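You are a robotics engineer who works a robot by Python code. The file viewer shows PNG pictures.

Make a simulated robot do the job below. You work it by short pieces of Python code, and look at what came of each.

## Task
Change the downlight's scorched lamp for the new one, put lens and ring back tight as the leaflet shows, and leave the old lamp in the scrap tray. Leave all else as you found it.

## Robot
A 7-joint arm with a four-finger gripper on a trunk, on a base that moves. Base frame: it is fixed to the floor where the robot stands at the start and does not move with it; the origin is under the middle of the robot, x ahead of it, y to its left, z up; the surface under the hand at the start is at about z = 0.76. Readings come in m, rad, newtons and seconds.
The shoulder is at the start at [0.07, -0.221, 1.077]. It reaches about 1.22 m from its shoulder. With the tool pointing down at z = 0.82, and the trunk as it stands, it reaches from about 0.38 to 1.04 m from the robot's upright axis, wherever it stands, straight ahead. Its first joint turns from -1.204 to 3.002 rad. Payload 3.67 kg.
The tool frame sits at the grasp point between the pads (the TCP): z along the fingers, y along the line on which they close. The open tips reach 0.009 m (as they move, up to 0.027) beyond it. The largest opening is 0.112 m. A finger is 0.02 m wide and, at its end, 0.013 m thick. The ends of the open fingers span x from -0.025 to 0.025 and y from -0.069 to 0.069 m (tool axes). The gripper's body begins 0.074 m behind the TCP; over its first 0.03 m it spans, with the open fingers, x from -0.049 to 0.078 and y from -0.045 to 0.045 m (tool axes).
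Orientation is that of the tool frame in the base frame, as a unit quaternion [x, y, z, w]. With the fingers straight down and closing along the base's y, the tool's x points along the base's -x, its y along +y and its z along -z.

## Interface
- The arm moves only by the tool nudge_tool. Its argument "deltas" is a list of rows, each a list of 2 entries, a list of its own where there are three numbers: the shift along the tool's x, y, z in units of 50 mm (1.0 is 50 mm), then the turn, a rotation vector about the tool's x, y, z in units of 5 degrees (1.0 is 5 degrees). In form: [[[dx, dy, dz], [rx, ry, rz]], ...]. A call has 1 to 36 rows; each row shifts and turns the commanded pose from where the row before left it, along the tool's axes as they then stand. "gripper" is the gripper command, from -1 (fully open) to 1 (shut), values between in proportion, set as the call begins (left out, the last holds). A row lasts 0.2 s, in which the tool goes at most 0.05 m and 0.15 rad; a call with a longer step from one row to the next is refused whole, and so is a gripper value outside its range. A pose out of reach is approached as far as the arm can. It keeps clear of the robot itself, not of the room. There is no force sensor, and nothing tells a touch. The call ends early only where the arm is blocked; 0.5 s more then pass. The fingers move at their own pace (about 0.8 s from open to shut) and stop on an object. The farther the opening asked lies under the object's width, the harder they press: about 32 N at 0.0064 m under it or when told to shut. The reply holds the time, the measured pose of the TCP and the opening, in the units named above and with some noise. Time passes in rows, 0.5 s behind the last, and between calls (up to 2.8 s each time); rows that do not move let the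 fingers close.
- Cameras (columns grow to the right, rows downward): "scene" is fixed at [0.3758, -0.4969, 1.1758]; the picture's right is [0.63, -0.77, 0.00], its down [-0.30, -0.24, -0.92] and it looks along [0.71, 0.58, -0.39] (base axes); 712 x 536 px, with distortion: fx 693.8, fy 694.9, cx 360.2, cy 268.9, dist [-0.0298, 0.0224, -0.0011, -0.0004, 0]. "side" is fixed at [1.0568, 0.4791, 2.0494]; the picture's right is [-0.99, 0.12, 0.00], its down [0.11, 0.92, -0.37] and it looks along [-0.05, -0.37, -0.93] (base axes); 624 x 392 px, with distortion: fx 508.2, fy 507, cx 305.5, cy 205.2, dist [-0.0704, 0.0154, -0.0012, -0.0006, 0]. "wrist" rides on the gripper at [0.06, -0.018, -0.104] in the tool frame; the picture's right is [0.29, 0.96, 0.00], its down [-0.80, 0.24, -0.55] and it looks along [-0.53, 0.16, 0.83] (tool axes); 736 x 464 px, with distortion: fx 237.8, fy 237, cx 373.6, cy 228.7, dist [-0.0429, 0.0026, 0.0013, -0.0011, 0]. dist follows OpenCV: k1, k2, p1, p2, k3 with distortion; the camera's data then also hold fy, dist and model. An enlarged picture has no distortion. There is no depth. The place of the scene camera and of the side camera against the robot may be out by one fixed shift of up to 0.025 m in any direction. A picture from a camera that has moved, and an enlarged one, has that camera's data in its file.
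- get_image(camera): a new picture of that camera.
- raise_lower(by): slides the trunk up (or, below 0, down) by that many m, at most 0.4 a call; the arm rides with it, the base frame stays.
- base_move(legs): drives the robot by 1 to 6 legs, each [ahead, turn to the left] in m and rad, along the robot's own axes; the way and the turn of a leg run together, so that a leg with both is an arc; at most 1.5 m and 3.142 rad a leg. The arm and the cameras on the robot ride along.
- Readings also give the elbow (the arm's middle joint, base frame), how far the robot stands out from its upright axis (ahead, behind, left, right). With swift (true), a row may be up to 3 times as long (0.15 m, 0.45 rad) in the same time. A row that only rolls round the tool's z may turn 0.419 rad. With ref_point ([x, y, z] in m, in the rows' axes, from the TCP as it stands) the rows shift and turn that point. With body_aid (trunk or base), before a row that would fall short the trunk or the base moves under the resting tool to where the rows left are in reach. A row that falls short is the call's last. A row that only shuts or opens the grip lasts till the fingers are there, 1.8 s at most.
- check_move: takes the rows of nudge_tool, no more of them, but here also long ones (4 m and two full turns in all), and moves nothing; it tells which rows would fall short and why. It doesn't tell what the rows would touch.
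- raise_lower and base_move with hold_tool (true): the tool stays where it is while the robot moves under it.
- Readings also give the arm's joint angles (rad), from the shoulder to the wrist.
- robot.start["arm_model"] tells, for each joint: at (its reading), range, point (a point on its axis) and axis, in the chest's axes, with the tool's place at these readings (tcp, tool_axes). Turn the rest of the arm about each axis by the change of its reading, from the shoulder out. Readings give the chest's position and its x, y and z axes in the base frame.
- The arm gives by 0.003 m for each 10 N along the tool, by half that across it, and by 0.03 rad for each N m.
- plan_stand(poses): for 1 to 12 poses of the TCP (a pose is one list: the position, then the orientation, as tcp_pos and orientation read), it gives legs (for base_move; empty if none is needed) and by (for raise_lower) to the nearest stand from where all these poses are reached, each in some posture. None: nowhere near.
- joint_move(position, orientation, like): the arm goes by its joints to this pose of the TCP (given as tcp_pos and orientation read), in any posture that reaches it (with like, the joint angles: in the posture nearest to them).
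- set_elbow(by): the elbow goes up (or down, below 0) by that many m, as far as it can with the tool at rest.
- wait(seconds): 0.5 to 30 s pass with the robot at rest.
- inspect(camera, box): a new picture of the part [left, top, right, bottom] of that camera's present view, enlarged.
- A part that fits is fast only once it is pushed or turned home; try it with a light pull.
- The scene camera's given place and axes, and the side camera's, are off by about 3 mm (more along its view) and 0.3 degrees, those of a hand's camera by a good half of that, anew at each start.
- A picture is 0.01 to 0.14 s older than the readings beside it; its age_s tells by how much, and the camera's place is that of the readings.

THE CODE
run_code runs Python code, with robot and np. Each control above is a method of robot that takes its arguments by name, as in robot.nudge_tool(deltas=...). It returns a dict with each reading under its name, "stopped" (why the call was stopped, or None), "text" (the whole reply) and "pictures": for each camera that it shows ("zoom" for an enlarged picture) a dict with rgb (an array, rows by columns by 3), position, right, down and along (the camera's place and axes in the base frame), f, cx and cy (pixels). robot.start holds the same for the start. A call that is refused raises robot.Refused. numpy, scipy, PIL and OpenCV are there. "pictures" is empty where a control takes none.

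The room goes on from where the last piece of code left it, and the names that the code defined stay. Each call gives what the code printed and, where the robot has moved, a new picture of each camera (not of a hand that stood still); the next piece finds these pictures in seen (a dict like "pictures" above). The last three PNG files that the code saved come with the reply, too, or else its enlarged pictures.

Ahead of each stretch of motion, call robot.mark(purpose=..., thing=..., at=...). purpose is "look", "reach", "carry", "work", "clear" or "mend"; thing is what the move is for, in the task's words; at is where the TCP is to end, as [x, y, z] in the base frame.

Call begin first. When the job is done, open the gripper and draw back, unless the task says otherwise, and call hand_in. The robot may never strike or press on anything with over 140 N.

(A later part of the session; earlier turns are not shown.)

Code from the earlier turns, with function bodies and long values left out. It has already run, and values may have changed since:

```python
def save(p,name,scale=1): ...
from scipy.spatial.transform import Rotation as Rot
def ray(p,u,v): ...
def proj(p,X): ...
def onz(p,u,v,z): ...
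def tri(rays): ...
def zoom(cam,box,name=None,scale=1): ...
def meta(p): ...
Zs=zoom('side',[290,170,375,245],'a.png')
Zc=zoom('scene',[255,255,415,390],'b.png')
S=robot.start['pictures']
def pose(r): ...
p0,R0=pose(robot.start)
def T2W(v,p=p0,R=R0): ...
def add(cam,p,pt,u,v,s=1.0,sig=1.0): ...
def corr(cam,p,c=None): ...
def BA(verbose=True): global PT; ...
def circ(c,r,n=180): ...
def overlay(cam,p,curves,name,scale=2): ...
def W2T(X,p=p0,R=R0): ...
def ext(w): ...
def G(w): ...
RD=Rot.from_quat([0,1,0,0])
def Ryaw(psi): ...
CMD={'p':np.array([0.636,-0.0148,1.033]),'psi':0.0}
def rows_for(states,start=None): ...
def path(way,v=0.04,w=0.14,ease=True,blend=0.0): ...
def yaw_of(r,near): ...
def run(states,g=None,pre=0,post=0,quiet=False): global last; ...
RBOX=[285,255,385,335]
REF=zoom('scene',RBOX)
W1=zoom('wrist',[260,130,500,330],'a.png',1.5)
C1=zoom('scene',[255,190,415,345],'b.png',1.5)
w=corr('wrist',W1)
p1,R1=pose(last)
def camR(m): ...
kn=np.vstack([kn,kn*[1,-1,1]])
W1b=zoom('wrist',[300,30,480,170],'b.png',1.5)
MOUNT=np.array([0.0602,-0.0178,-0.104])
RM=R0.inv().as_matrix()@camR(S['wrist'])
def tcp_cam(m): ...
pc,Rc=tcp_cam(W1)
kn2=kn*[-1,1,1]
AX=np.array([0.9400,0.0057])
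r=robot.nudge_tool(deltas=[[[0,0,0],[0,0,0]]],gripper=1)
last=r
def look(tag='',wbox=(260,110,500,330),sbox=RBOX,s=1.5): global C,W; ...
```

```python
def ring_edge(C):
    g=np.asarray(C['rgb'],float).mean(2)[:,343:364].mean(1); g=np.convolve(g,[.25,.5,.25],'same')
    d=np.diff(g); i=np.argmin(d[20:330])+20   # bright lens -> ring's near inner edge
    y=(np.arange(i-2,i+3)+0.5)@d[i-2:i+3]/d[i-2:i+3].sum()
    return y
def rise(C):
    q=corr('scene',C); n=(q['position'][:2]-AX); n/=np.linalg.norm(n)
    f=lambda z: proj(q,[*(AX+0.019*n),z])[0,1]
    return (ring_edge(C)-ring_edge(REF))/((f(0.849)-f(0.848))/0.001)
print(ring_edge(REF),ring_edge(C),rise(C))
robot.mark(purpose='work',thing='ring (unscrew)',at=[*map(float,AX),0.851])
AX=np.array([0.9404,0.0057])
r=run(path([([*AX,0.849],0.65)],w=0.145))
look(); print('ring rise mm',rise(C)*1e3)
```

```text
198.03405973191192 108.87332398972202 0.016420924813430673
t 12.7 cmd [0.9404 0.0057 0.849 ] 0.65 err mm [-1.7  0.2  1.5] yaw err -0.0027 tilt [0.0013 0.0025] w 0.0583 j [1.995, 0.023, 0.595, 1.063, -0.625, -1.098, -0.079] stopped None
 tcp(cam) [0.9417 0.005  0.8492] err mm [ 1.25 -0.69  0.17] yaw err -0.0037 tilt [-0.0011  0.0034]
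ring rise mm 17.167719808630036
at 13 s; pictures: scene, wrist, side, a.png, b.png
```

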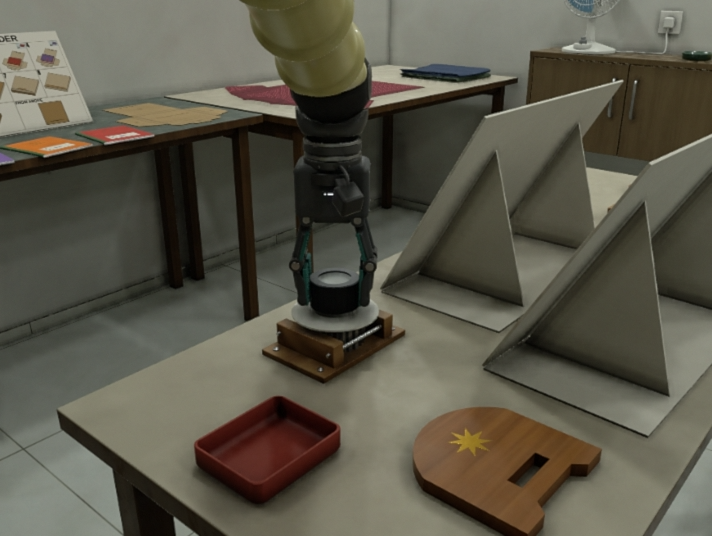

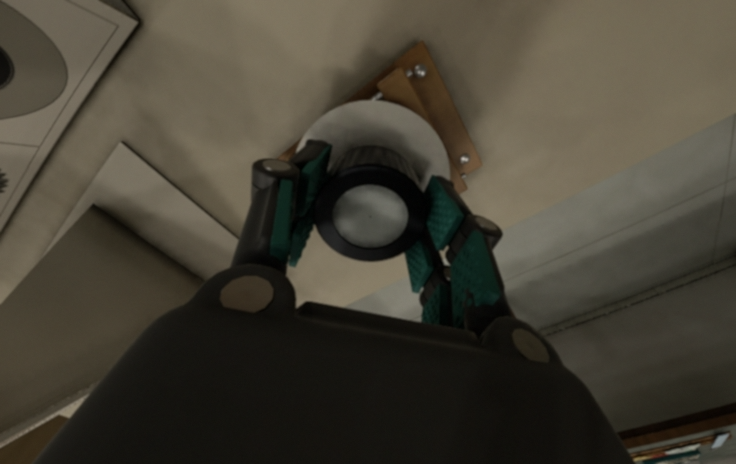

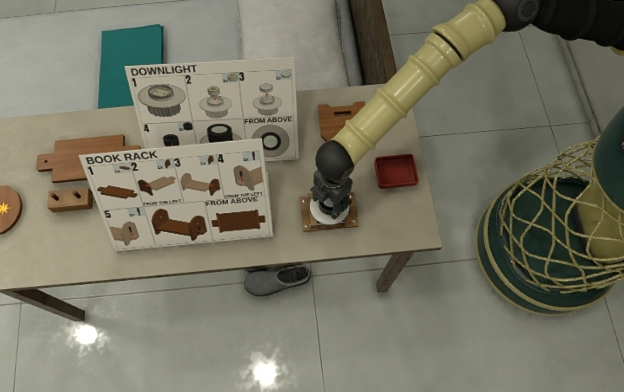

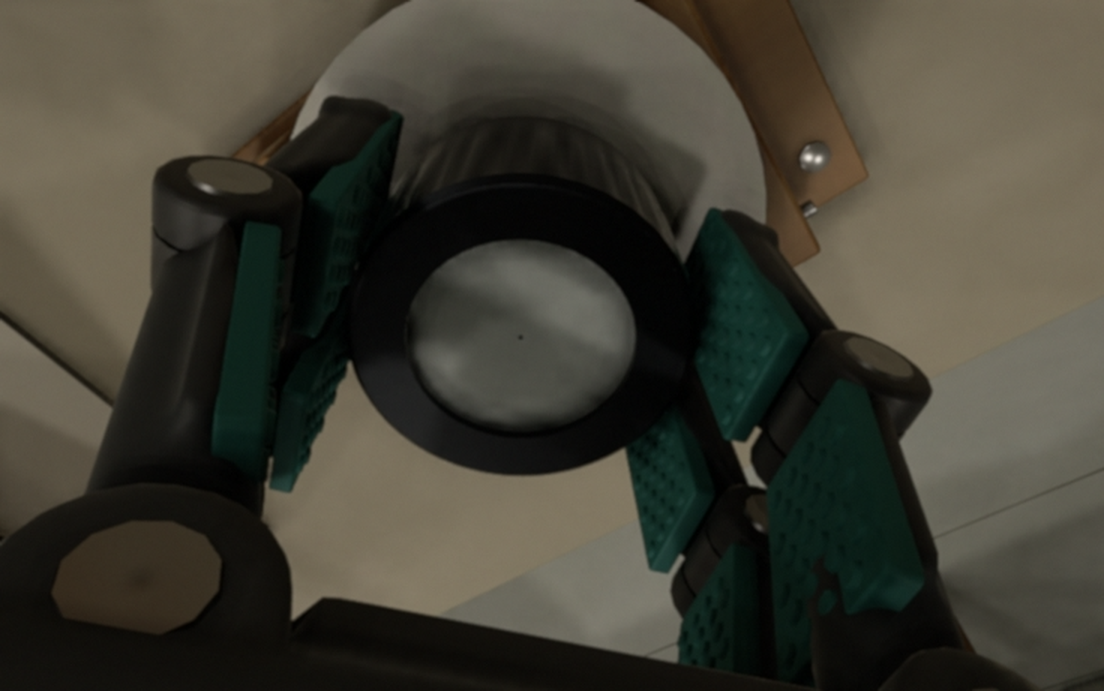

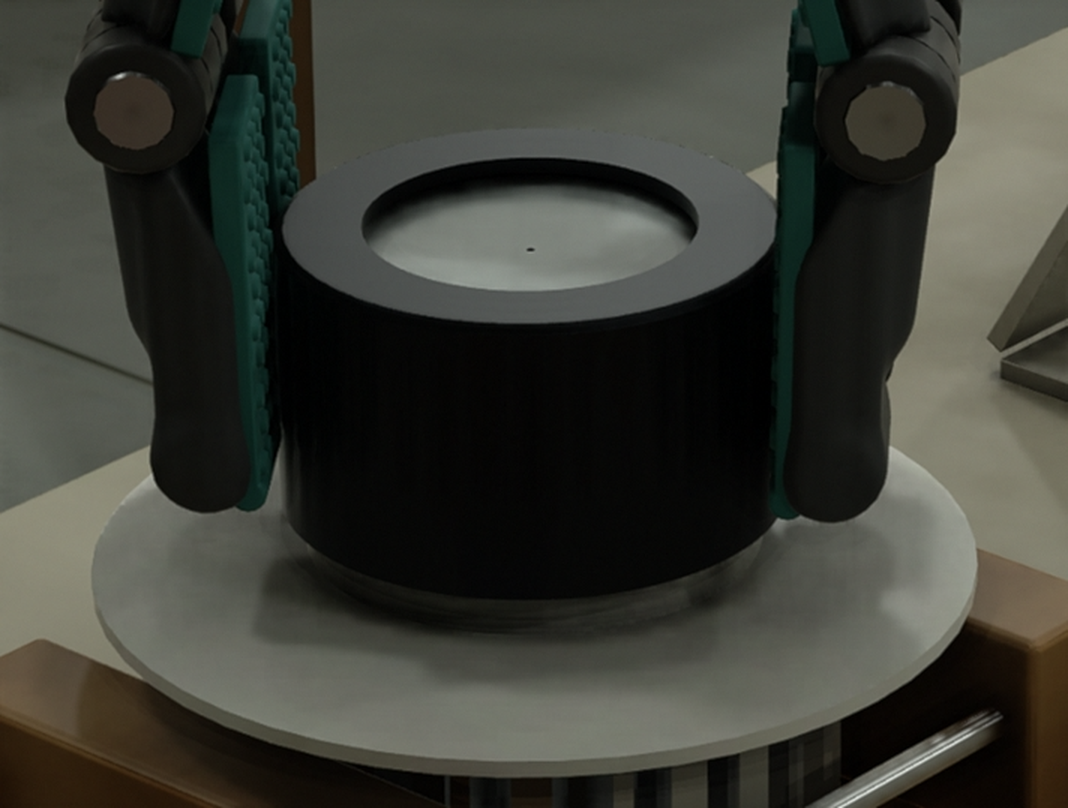

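```python
def ring_edge(C):
    g=np.asarray(C['rgb'],float).mean(2)[:,343:364].mean(1); g=np.convolve(g,[.25,.5,.25],'same')
    d=np.diff(g); i=np.argmin(d[150:215])+150
    y=(np.arange(i-2,i+3)+0.5)@d[i-2:i+3]/d[i-2:i+3].sum()
    return y
print('rise mm',rise(C)*1e3)
print({k:v for k,v in last.items() if 'allow' in k})
for e in (2.9,3.1,3.3,3.5,3.7):
    print(e,robot.check_move(deltas=rows_for(path([([*AX,0.850],e)])))['text'])
```

```text
rise mm 0.8387403558832432
{"joints allow a turn about the tool's z of": [3.491, -3.142]}
2.9 every row is in reach
3.1 every row is in reach
3.3 every row is in reach
3.5 every row is in reach
3.7 every row is in reach
at 13 s; pictures: scene, wrist, side
```

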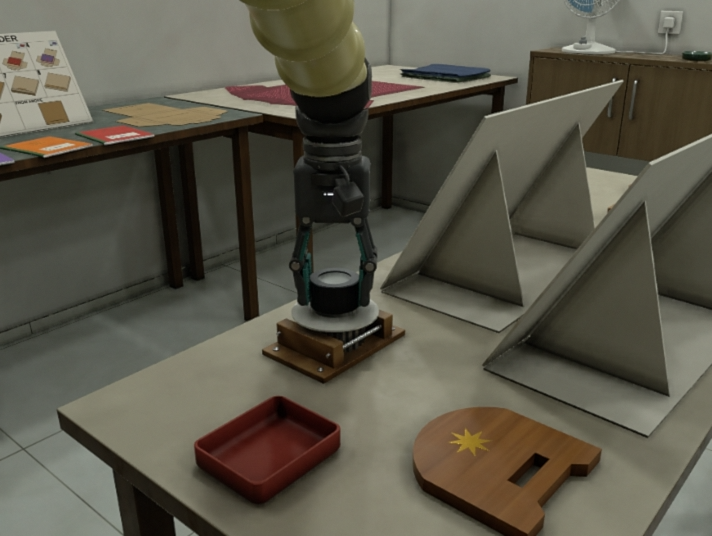

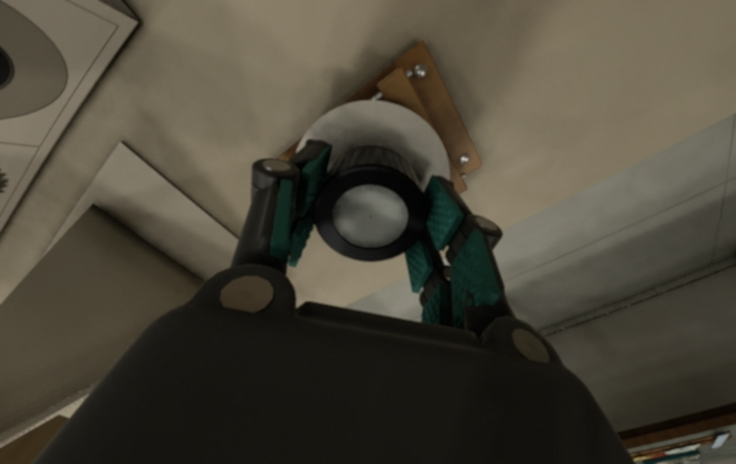

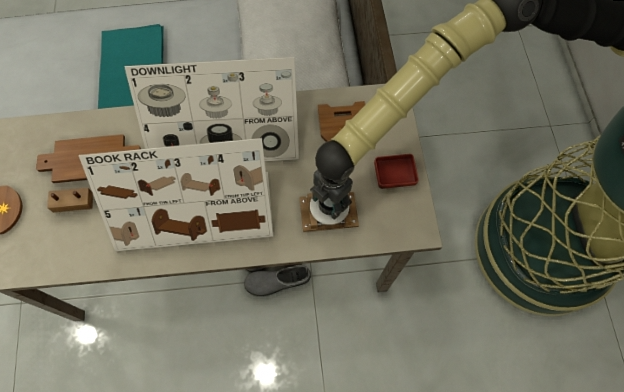

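```python
r=run(path([([*AX,0.8515],3.533)],w=0.145))
look(); print('ring rise mm',rise(C)*1e3); print({k:v for k,v in last.items() if 'allow' in k})
```

```text
t 17.3 cmd [0.9404 0.0057 0.8515] 3.533 err mm [ 0.3  0.7 -2. ] yaw err -0.0009 tilt [-0.0039 -0.0008] w 0.0583 j [1.85, 0.175, 0.997, 1.068, -1.058, -1.271, -2.798] stopped None
 tcp(cam) [0.9406 0.0057 0.8501] err mm [ 0.18 -0.04 -1.44] yaw err -0.0022 tilt [-0.0021 -0.0035]
ring rise mm -2.506832432168286
{"joints allow a turn about the tool's z of": [6.283, -0.175]}
at 17 s; pictures: scene, wrist, side, a.png, b.png
```

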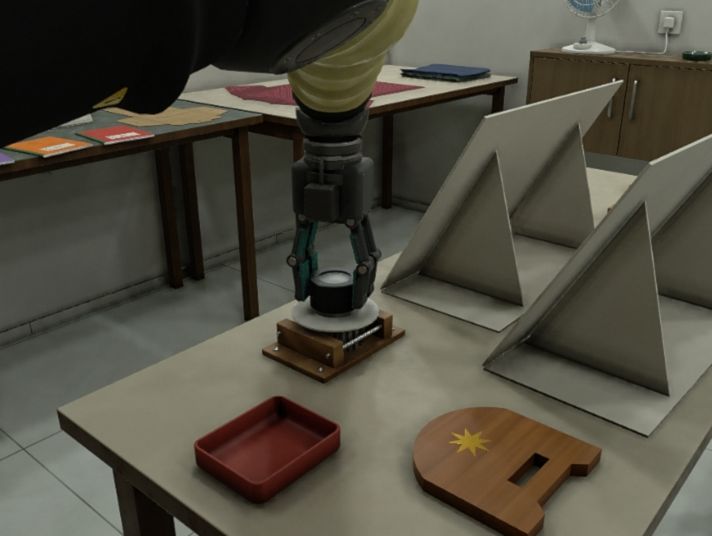

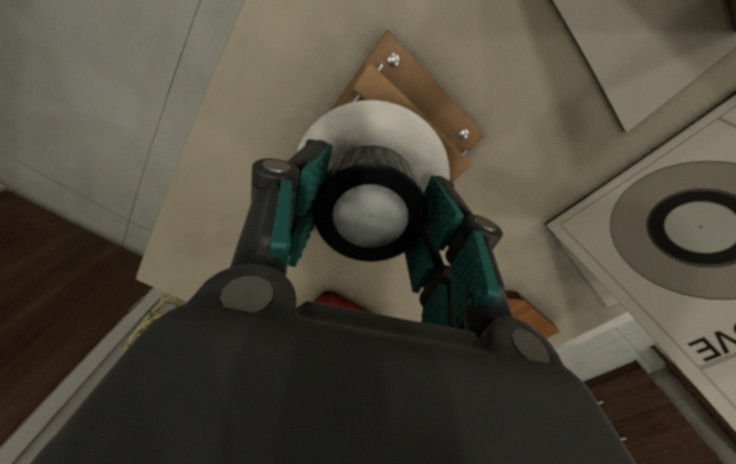

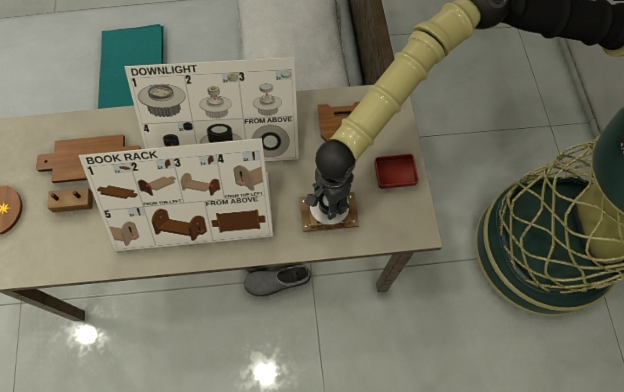

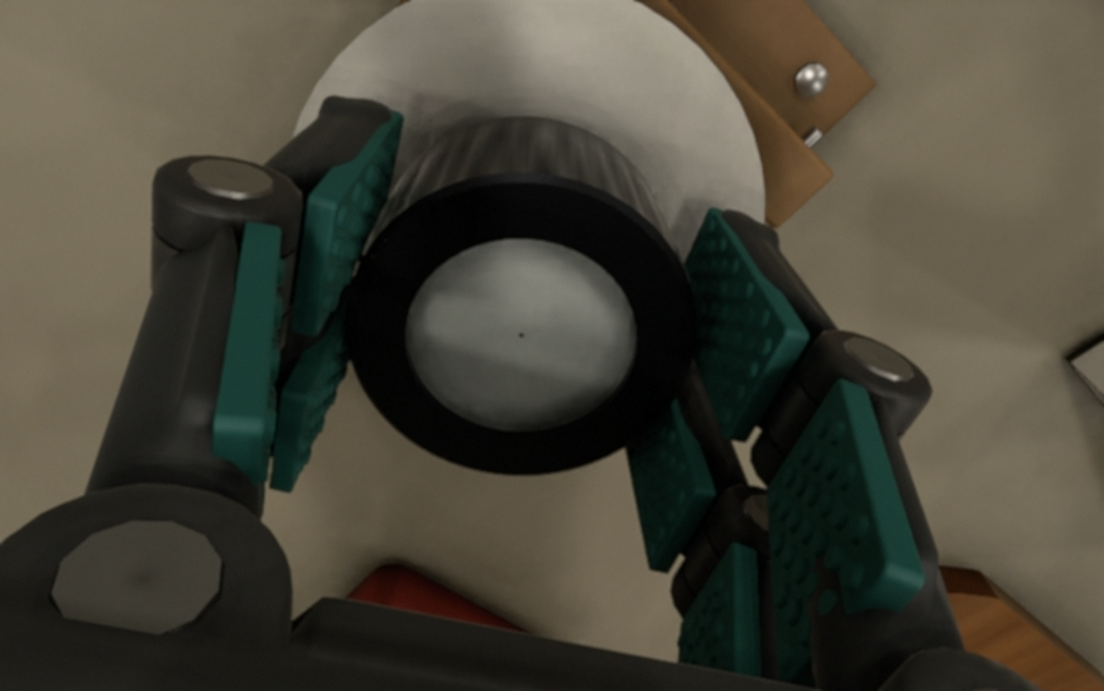

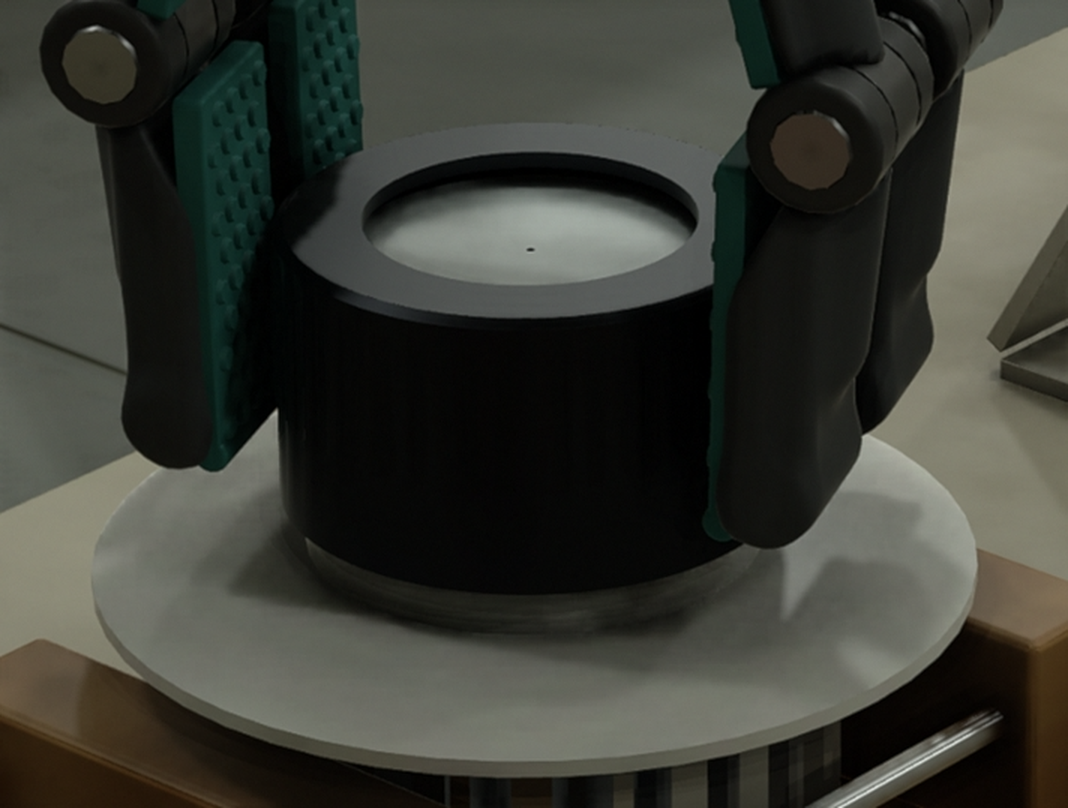

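```python
def ring_edge(C,lo=150,hi=203):
    g=np.asarray(C['rgb'],float).mean(2)[:,343:364].mean(1); g=np.convolve(g,[.25,.5,.25],'same')
    d=np.diff(g); c=[i for i in range(lo,hi) if d[i]<=d[i-1] and d[i]<=d[i+1] and d[i]<-8 and not 162<i<168]
    i=c[0]
    return (np.arange(i-2,i+3)+0.5)@d[i-2:i+3]/d[i-2:i+3].sum()
print('rise mm',rise(C)*1e3, last['elbow'])
def grip(g):
    global last
    last=robot.nudge_tool(deltas=[[[0,0,0],[0,0,0]]],gripper=g); print('grip',round(g,3),'t',last['clock'],'w',last['width'],'err',np.round((np.array(last['tcp_pos'])-CMD['p'])*1e3,1),last['stopped']); return last
def rollto(psi,z=None,g=None):
    p=CMD['p'].copy(); q=p.copy()
    if z is not None: q[2]=z
    d=psi-CMD['psi']; s=np.sign(d); mid=abs(d)-0.28
    n=int(np.ceil((mid+0.25)/0.41)); steps=np.ones(n); steps[[0,-1]]=0.7; steps=steps/steps.sum()*mid
    assert steps.max()<0.419
    st=[(q,CMD['psi']+s*0.14)]
    for a in steps: st.append((q,st[-1][1]+s*a))
    st.append((q,psi))
    return run(st,g=g)
grip(G(0.076))
rollto(-2.75,z=0.848); print(last['elbow'])
if not last['stopped']:
    grip(1)
    r=run(path([([*AX,0.853],3.533)],w=0.148)); print(last['elbow'])
    look(); print('ring rise mm',rise(C)*1e3)
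```

```text
rise mm 1.5325019827679345 [0.5727, -0.2814, 1.1952]
grip -0.357 t 18.0 w 0.0755 err [-1.2  2.2  1.4] None
t 22.0 cmd [0.9404 0.0057 0.848 ] -2.75 err mm [-0.4  1.4 -0.5] yaw err -0.0011 tilt [ 0.0004 -0.002 ] w 0.0755 j [2.093, -0.328, -0.059, 1.063, 0.25, -1.026, 2.875] stopped None
[0.5145, -0.0559, 1.2889]
grip 1 t 23.0 w 0.058 err [ 0.3 -0.2  0.6] None
t 30.6 cmd [0.9404 0.0057 0.8521] 2.344 err mm [-0.1 -0.1 -2.5] yaw err 0.0027 tilt [-0.0018  0.0008] w 0.058 j [1.918, 0.122, 0.836, 1.065, -0.894, -1.203, -1.669] stopped None
t 32.6 cmd [0.9404 0.0057 0.853 ] 3.533 err mm [-0.2  0.  -3.1] yaw err 0.001 tilt [-0.0039 -0.0008] w 0.058 j [1.855, 0.171, 0.986, 1.068, -1.049, -1.267, -2.803] stopped None
[0.5707, -0.2811, 1.1965]
 tcp(cam) [0.941  0.0052 0.8496] err mm [ 0.55 -0.52 -3.38] yaw err 0.0018 tilt [-0.0023 -0.0018]
ring rise mm 3.034508854834815
at 33 s; pictures: scene, wrist, side, a.png, b.png
```

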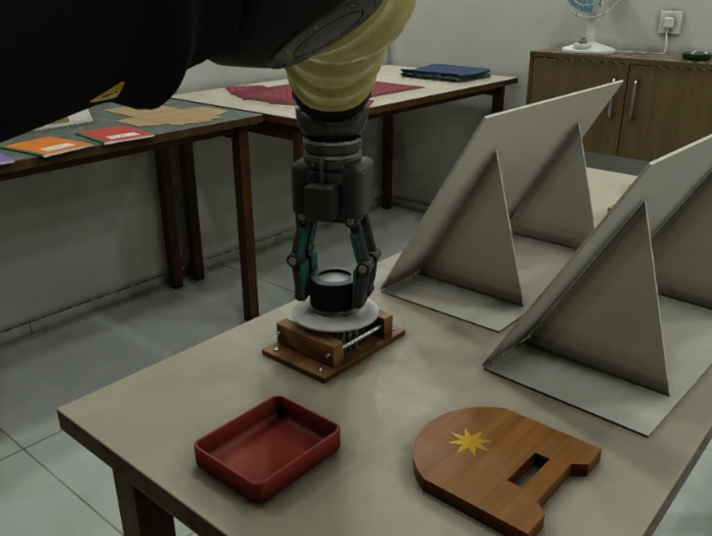

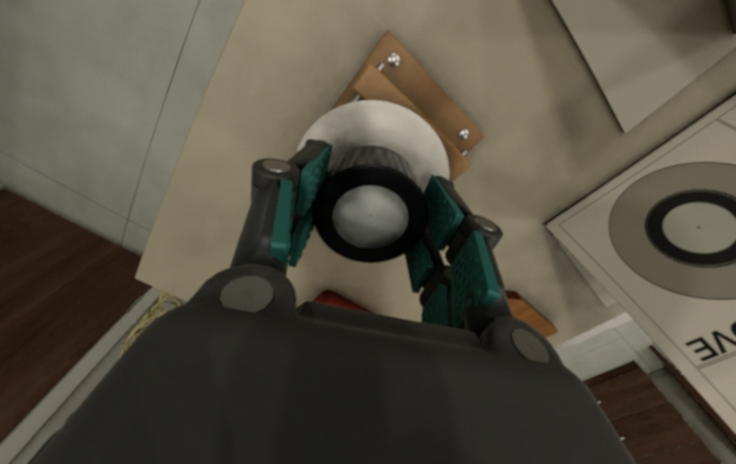

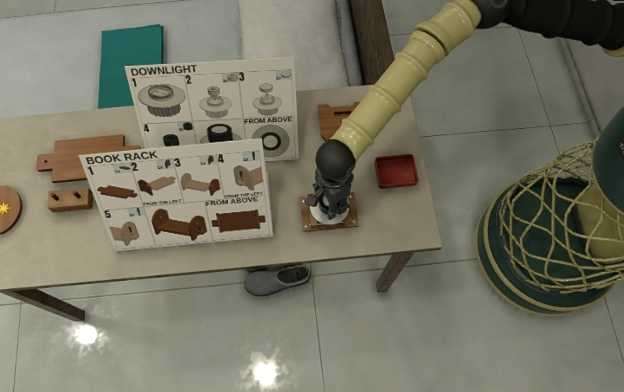

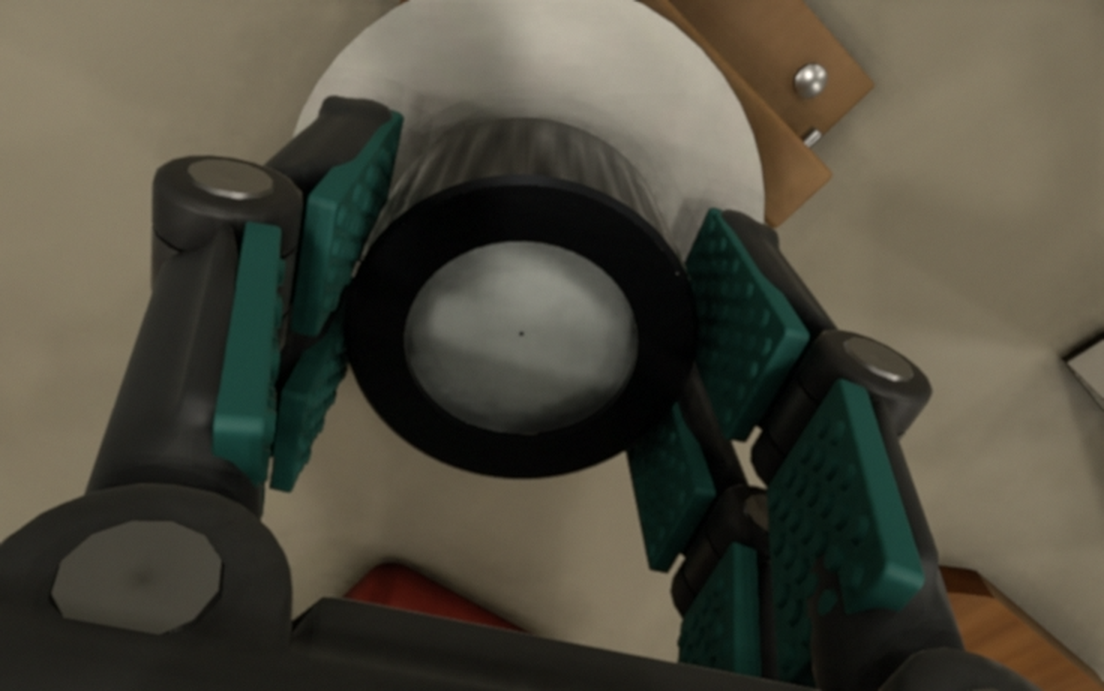

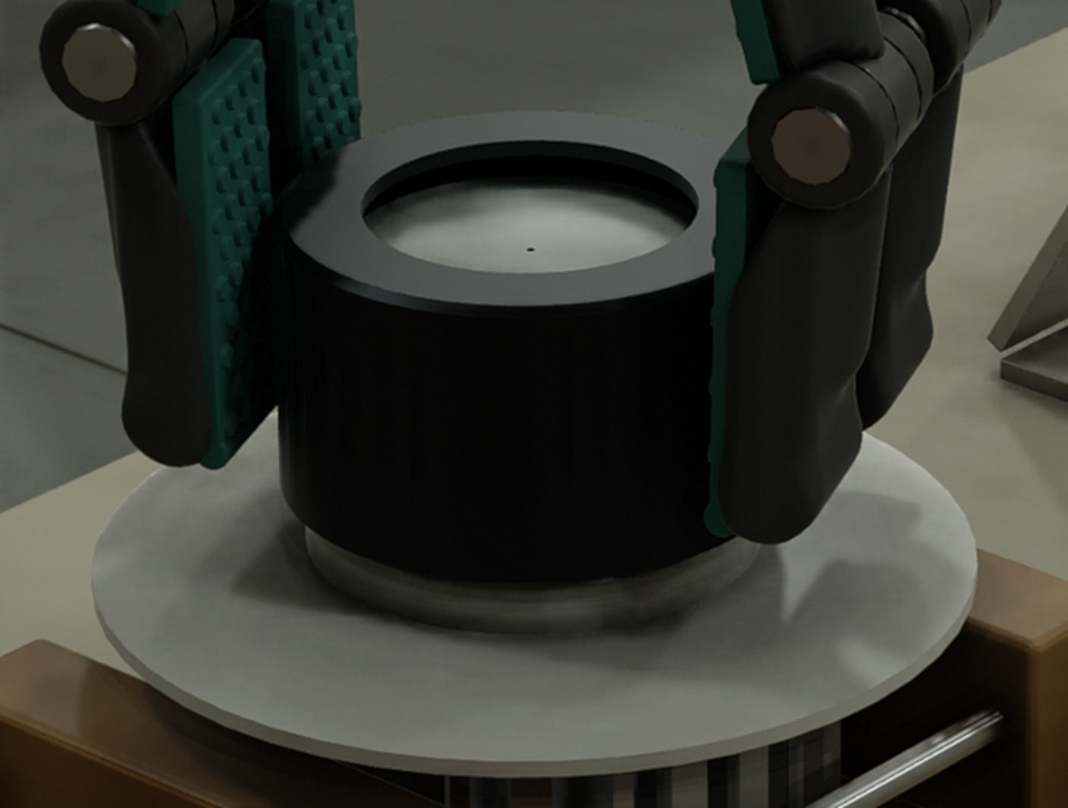

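```python
grip(G(0.076))
rollto(-2.75,z=0.8495)
if not last['stopped']:
    grip(1)
    r=run(path([([*AX,0.853],0.65)],w=0.148))
    look(); print('ring rise mm',rise(C)*1e3,'expected if held',3.03+0.81)
```

```text
grip -0.357 t 33.4 w 0.0759 err [-1.1  2.2 -1. ] None
t 37.4 cmd [0.9404 0.0057 0.8495] -2.75 err mm [-0.2  2.1 -0.2] yaw err 0.0008 tilt [-0.0016 -0.0024] w 0.0759 j [2.098, -0.323, -0.049, 1.065, 0.241, -1.026, 2.88] stopped None
grip 1 t 38.4 w 0.058 err [-0.6 -0.1  0.7] None
t 43.8 cmd [0.9404 0.0057 0.853 ] 0.65 err mm [-0.5 -0.7 -2.8] yaw err 0.0017 tilt [-0.0006  0.0019] w 0.058 j [2.007, 0.021, 0.588, 1.066, -0.611, -1.1, -0.089] stopped None
 tcp(cam) [0.9408 0.0049 0.8498] err mm [ 0.4  -0.77 -3.2 ] yaw err 0.002 tilt [-0.0033  0.0004]
ring rise mm 3.84977945429194 expected if held 3.84
at 44 s; pictures: scene, wrist, side, a.png, b.png
```

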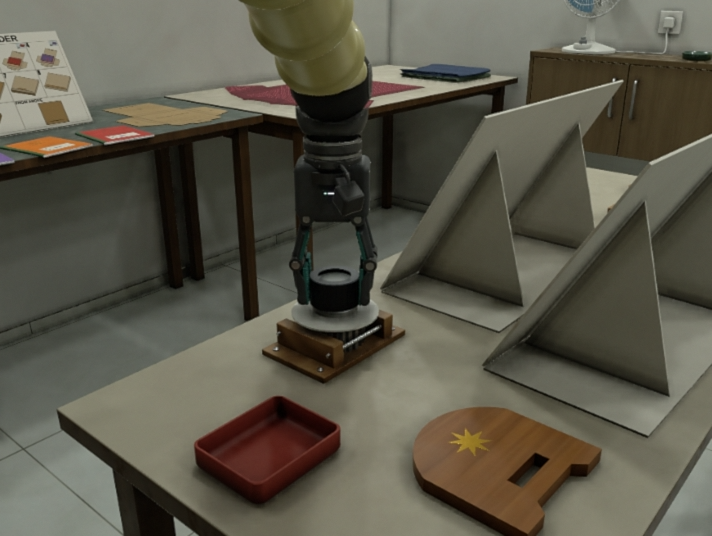

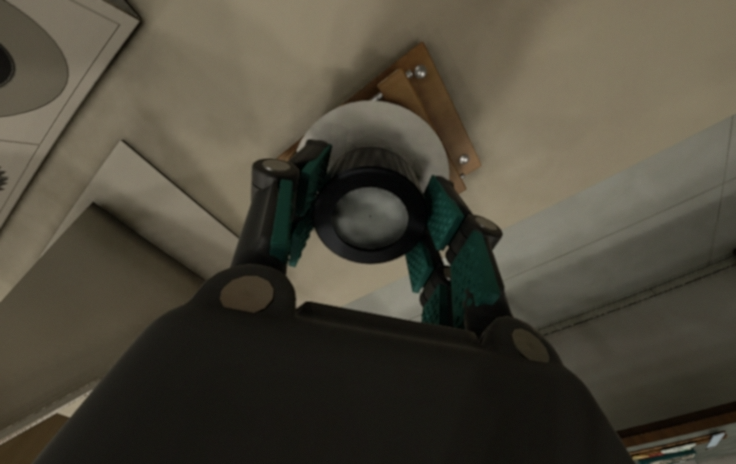

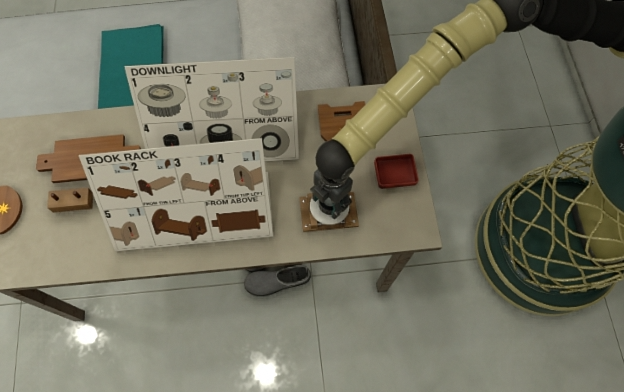

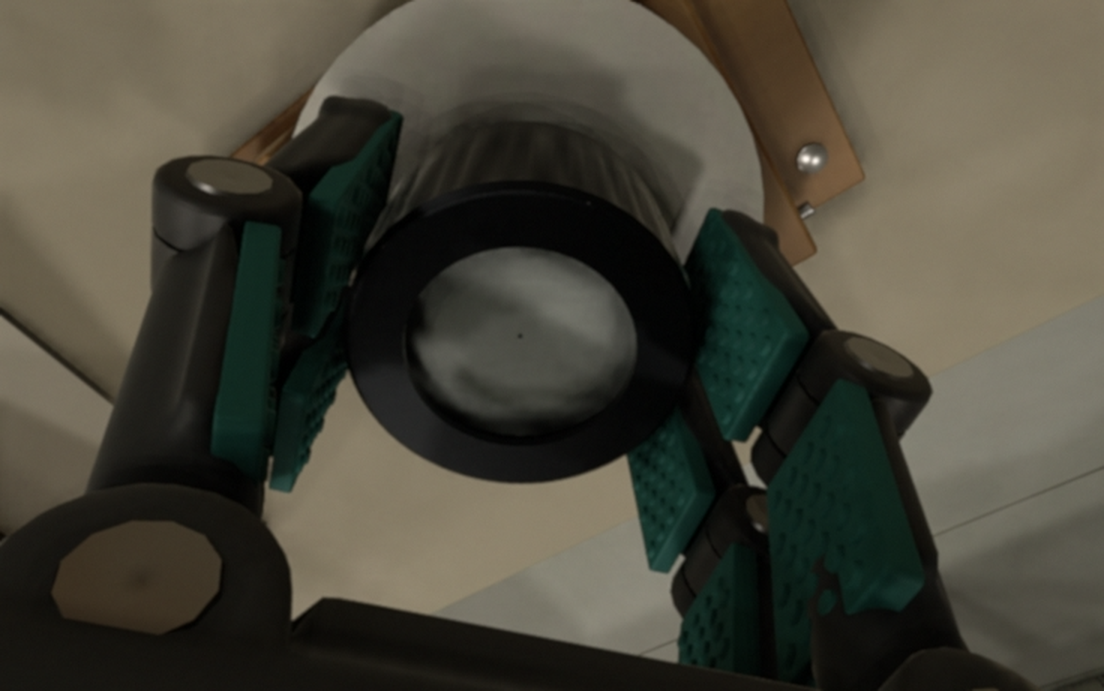

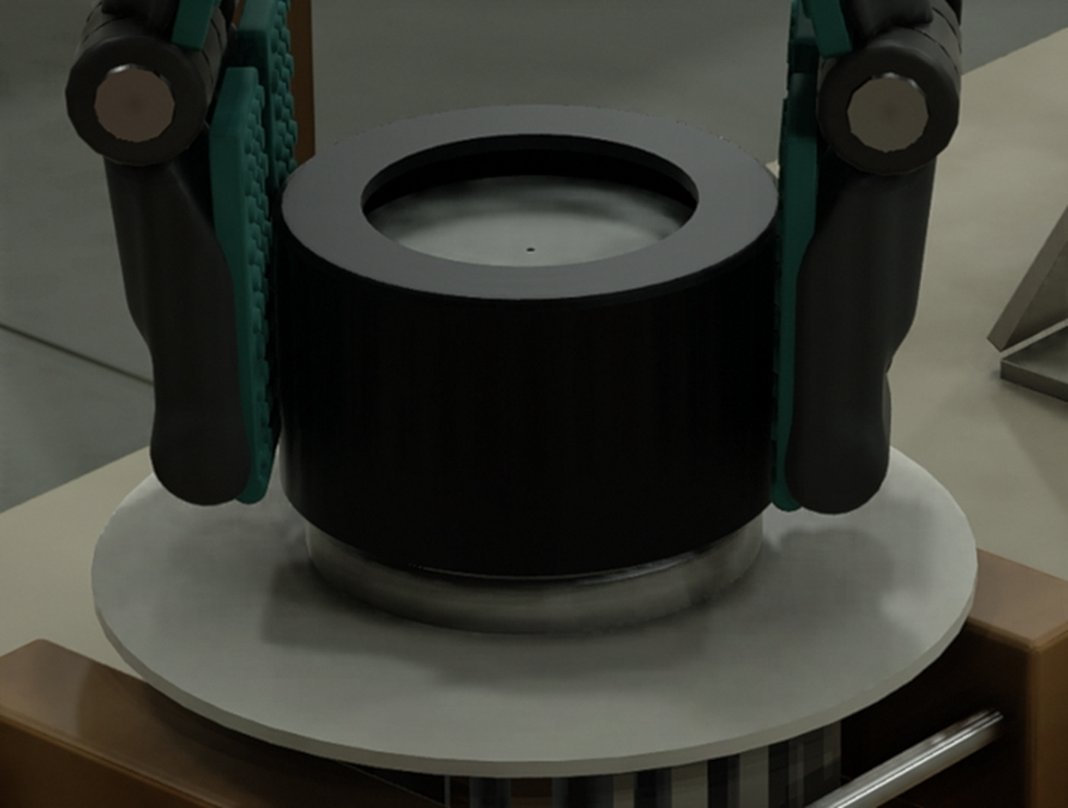

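```python
def ring_edge2(C):
    # near outer edge of the ring's top face (grey top -> black side)
    g=np.asarray(C['rgb'],float).mean(2)[:,343:364].mean(1); g=np.convolve(g,[.25,.5,.25],'same')
    d=np.diff(g); j=300
    while j>3 and g[j]<0.55*(g[j-8:j-4].mean()) or g[j-6]<45: j-=1
    i=np.argmin(d[j-8:j+8])+j-8
    return (np.arange(i-2,i+3)+0.5)@d[i-2:i+3]/d[i-2:i+3].sum()
def ring_far(C):
    # far inner edge of the top face (grey top -> black bore)
    g=np.asarray(C['rgb'],float).mean(2)[:,343:364].mean(1); g=np.convolve(g,[.25,.5,.25],'same')
    d=np.diff(g); i=np.argmin(d[20:125])+20
    return (np.arange(i-2,i+3)+0.5)@d[i-2:i+3]/d[i-2:i+3].sum()
def rise(C):
    q=corr('scene',C); n=(q['position'][:2]-AX); n/=np.linalg.norm(n)
    f=lambda z: proj(q,[*(AX-0.019*n),z])[0,1]
    return (ring_far(C)-ring_far(REF))/((f(0.852)-f(0.848))/0.004)
print(ring_far(REF),rise(C)*1e3)
r=run(path([([*AX,0.854],3.533)],w=0.148))
look(); print('ring rise mm',rise(C)*1e3,'expected if held',4.54)
```

```text
108.84453741104059 3.787169879983579
t 48.5 cmd [0.9404 0.0057 0.854 ] 3.533 err mm [ 0.  -0.4 -2.6] yaw err 0.0053 tilt [-0.0043  0.0012] w 0.058 j [1.848, 0.173, 0.997, 1.065, -1.061, -1.272, -2.803] stopped None
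 tcp(cam) [0.9412 0.006  0.852 ] err mm [ 0.81  0.29 -2.02] yaw err 0.0042 tilt [-0.0028 -0.0021]
ring rise mm 4.530513186045103 expected if held 4.54
at 49 s; pictures: scene, wrist, side, a.png, b.png
```

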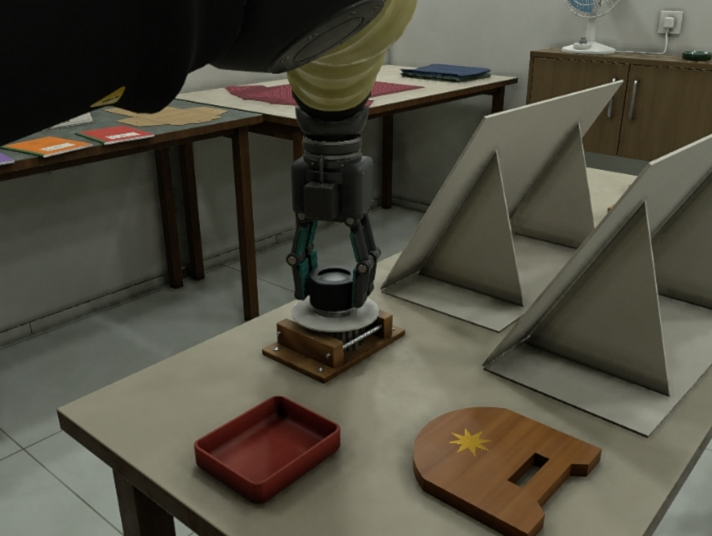

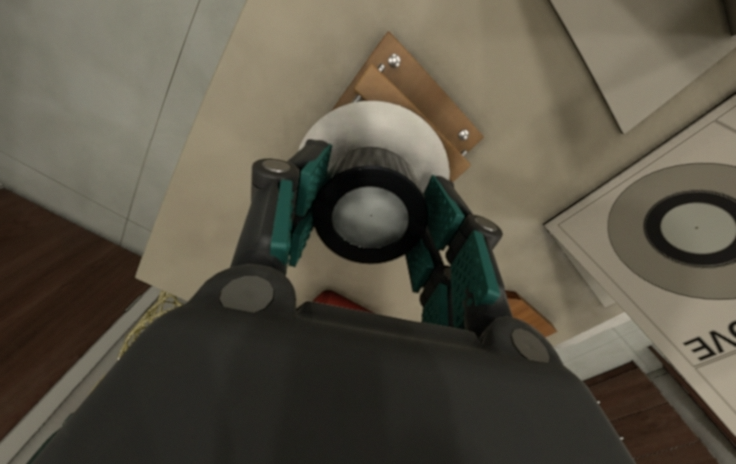

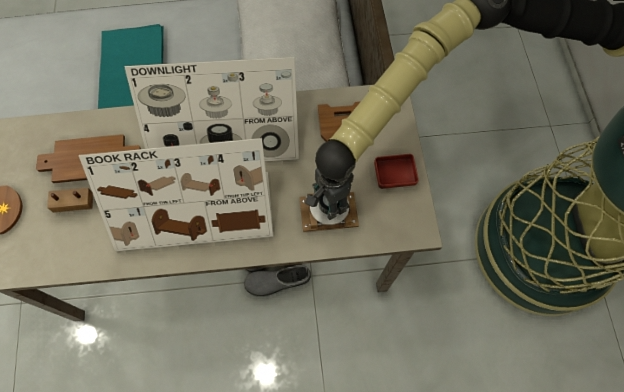

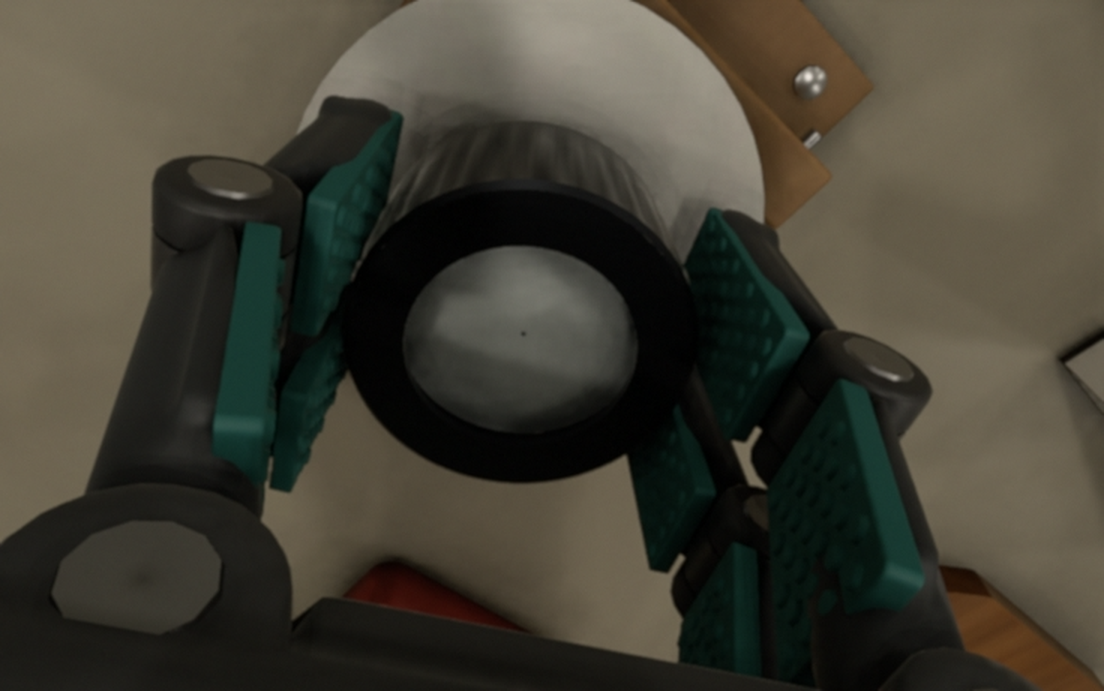

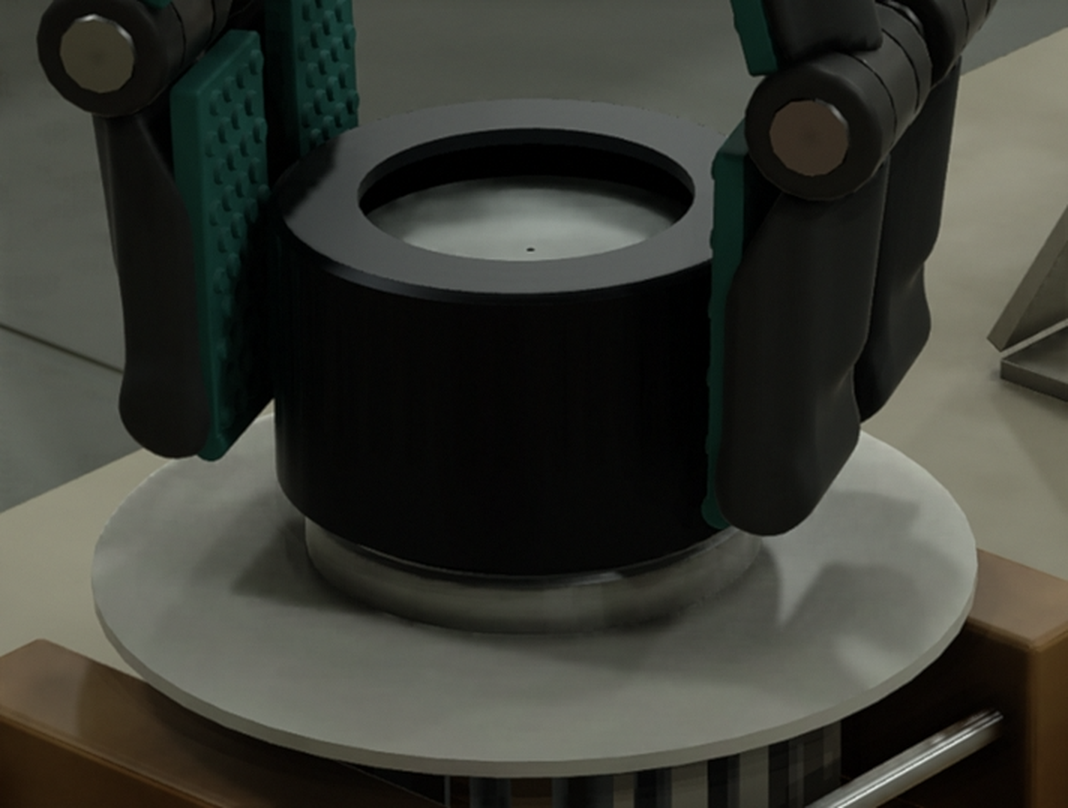

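```python
r=run(path([([*AX,0.855],3.68)],w=0.08))
look(); print('ring rise mm',rise(C)*1e3,'expected if held',4.57)
```

```text
t 49.7 cmd [0.9404 0.0057 0.855 ] 3.68 err mm [ 0.  -0.3 -3.2] yaw err 0.0001 tilt [ 0. -0.] w 0.058 j [1.845, 0.175, 1.009, 1.063, -1.07, -1.281, -2.944] stopped None
 tcp(cam) [0.9404 0.0062 0.8517] err mm [ 0.02  0.53 -3.26] yaw err 0.0006 tilt [-0.0014 -0.0001]
ring rise mm 4.860556322949664 expected if held 4.57
at 50 s; pictures: scene, wrist, side, a.png, b.png
```

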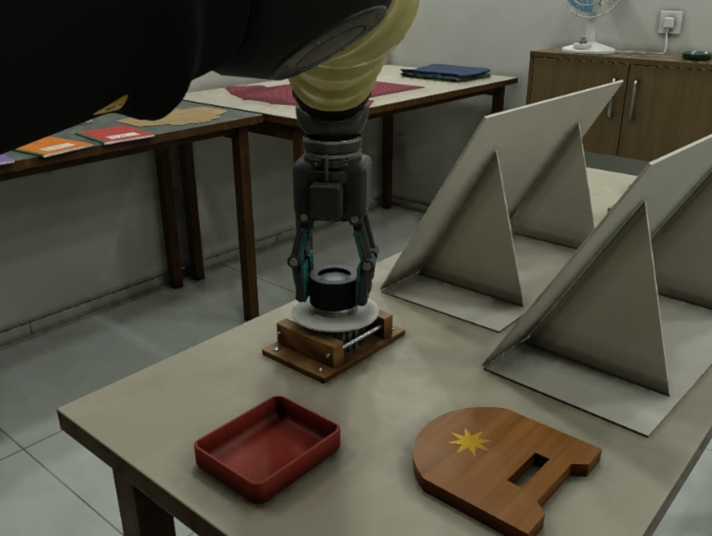

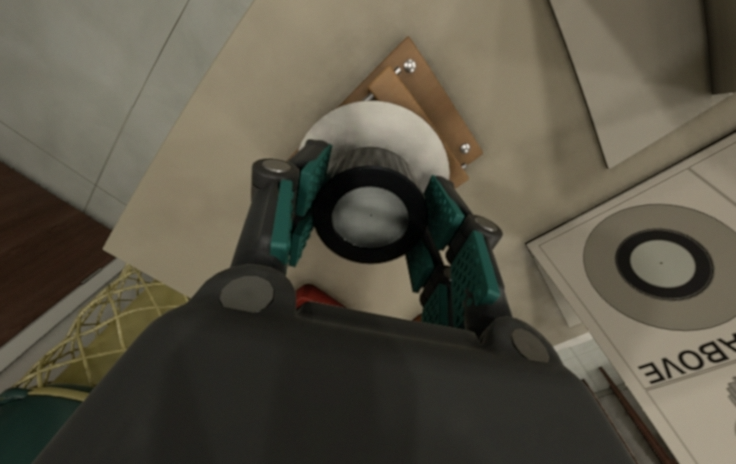

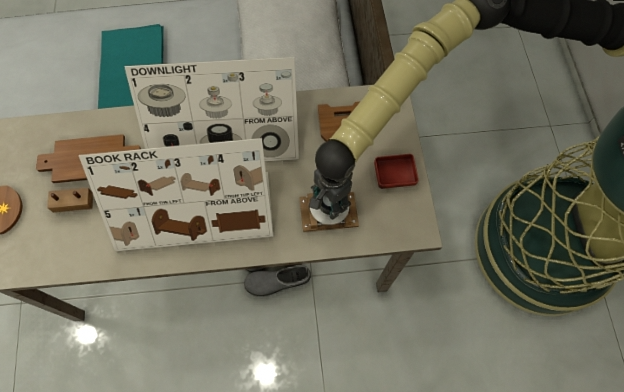

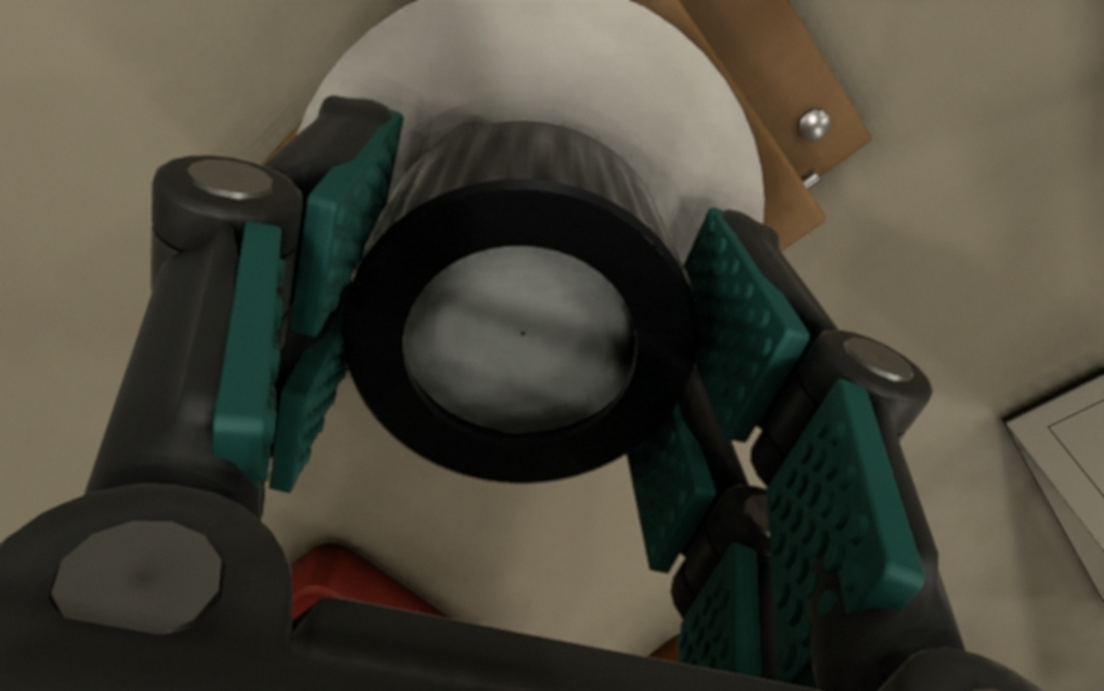

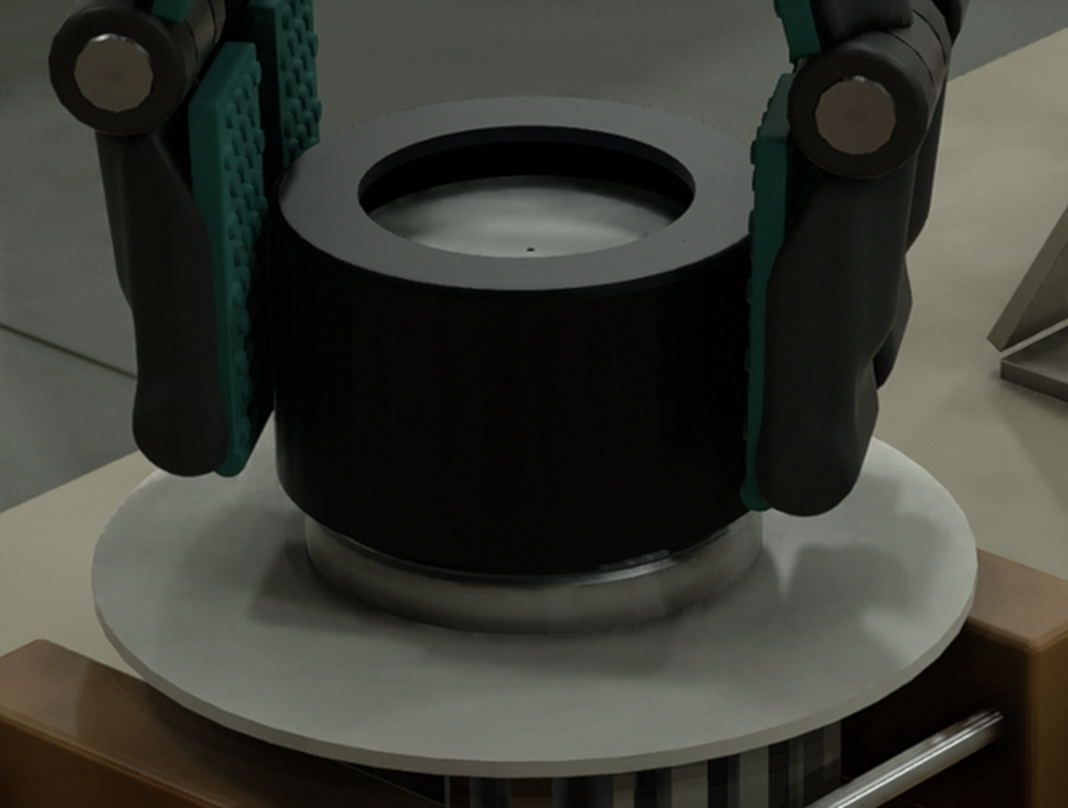

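```python
r=run(path([([*AX,0.858],3.68)],v=0.0015,ease=False))
look(); print('ring rise mm',rise(C)*1e3)
```

```text
t 50.5 cmd [0.9404 0.0057 0.858 ] 3.68 err mm [-0.3  2.4 -3.8] yaw err 0.0001 tilt [ 0. -0.] w 0.058 j [1.847, 0.175, 1.009, 1.063, -1.066, -1.283, -2.944] stopped None
 tcp(cam) [0.9399 0.0062 0.8542] err mm [-0.53  0.48 -3.77] yaw err 0.0001 tilt [-0.0012 -0.0003]
ring rise mm 7.817183151902088
at 51 s; pictures: scene, wrist, side, a.png, b.png
```

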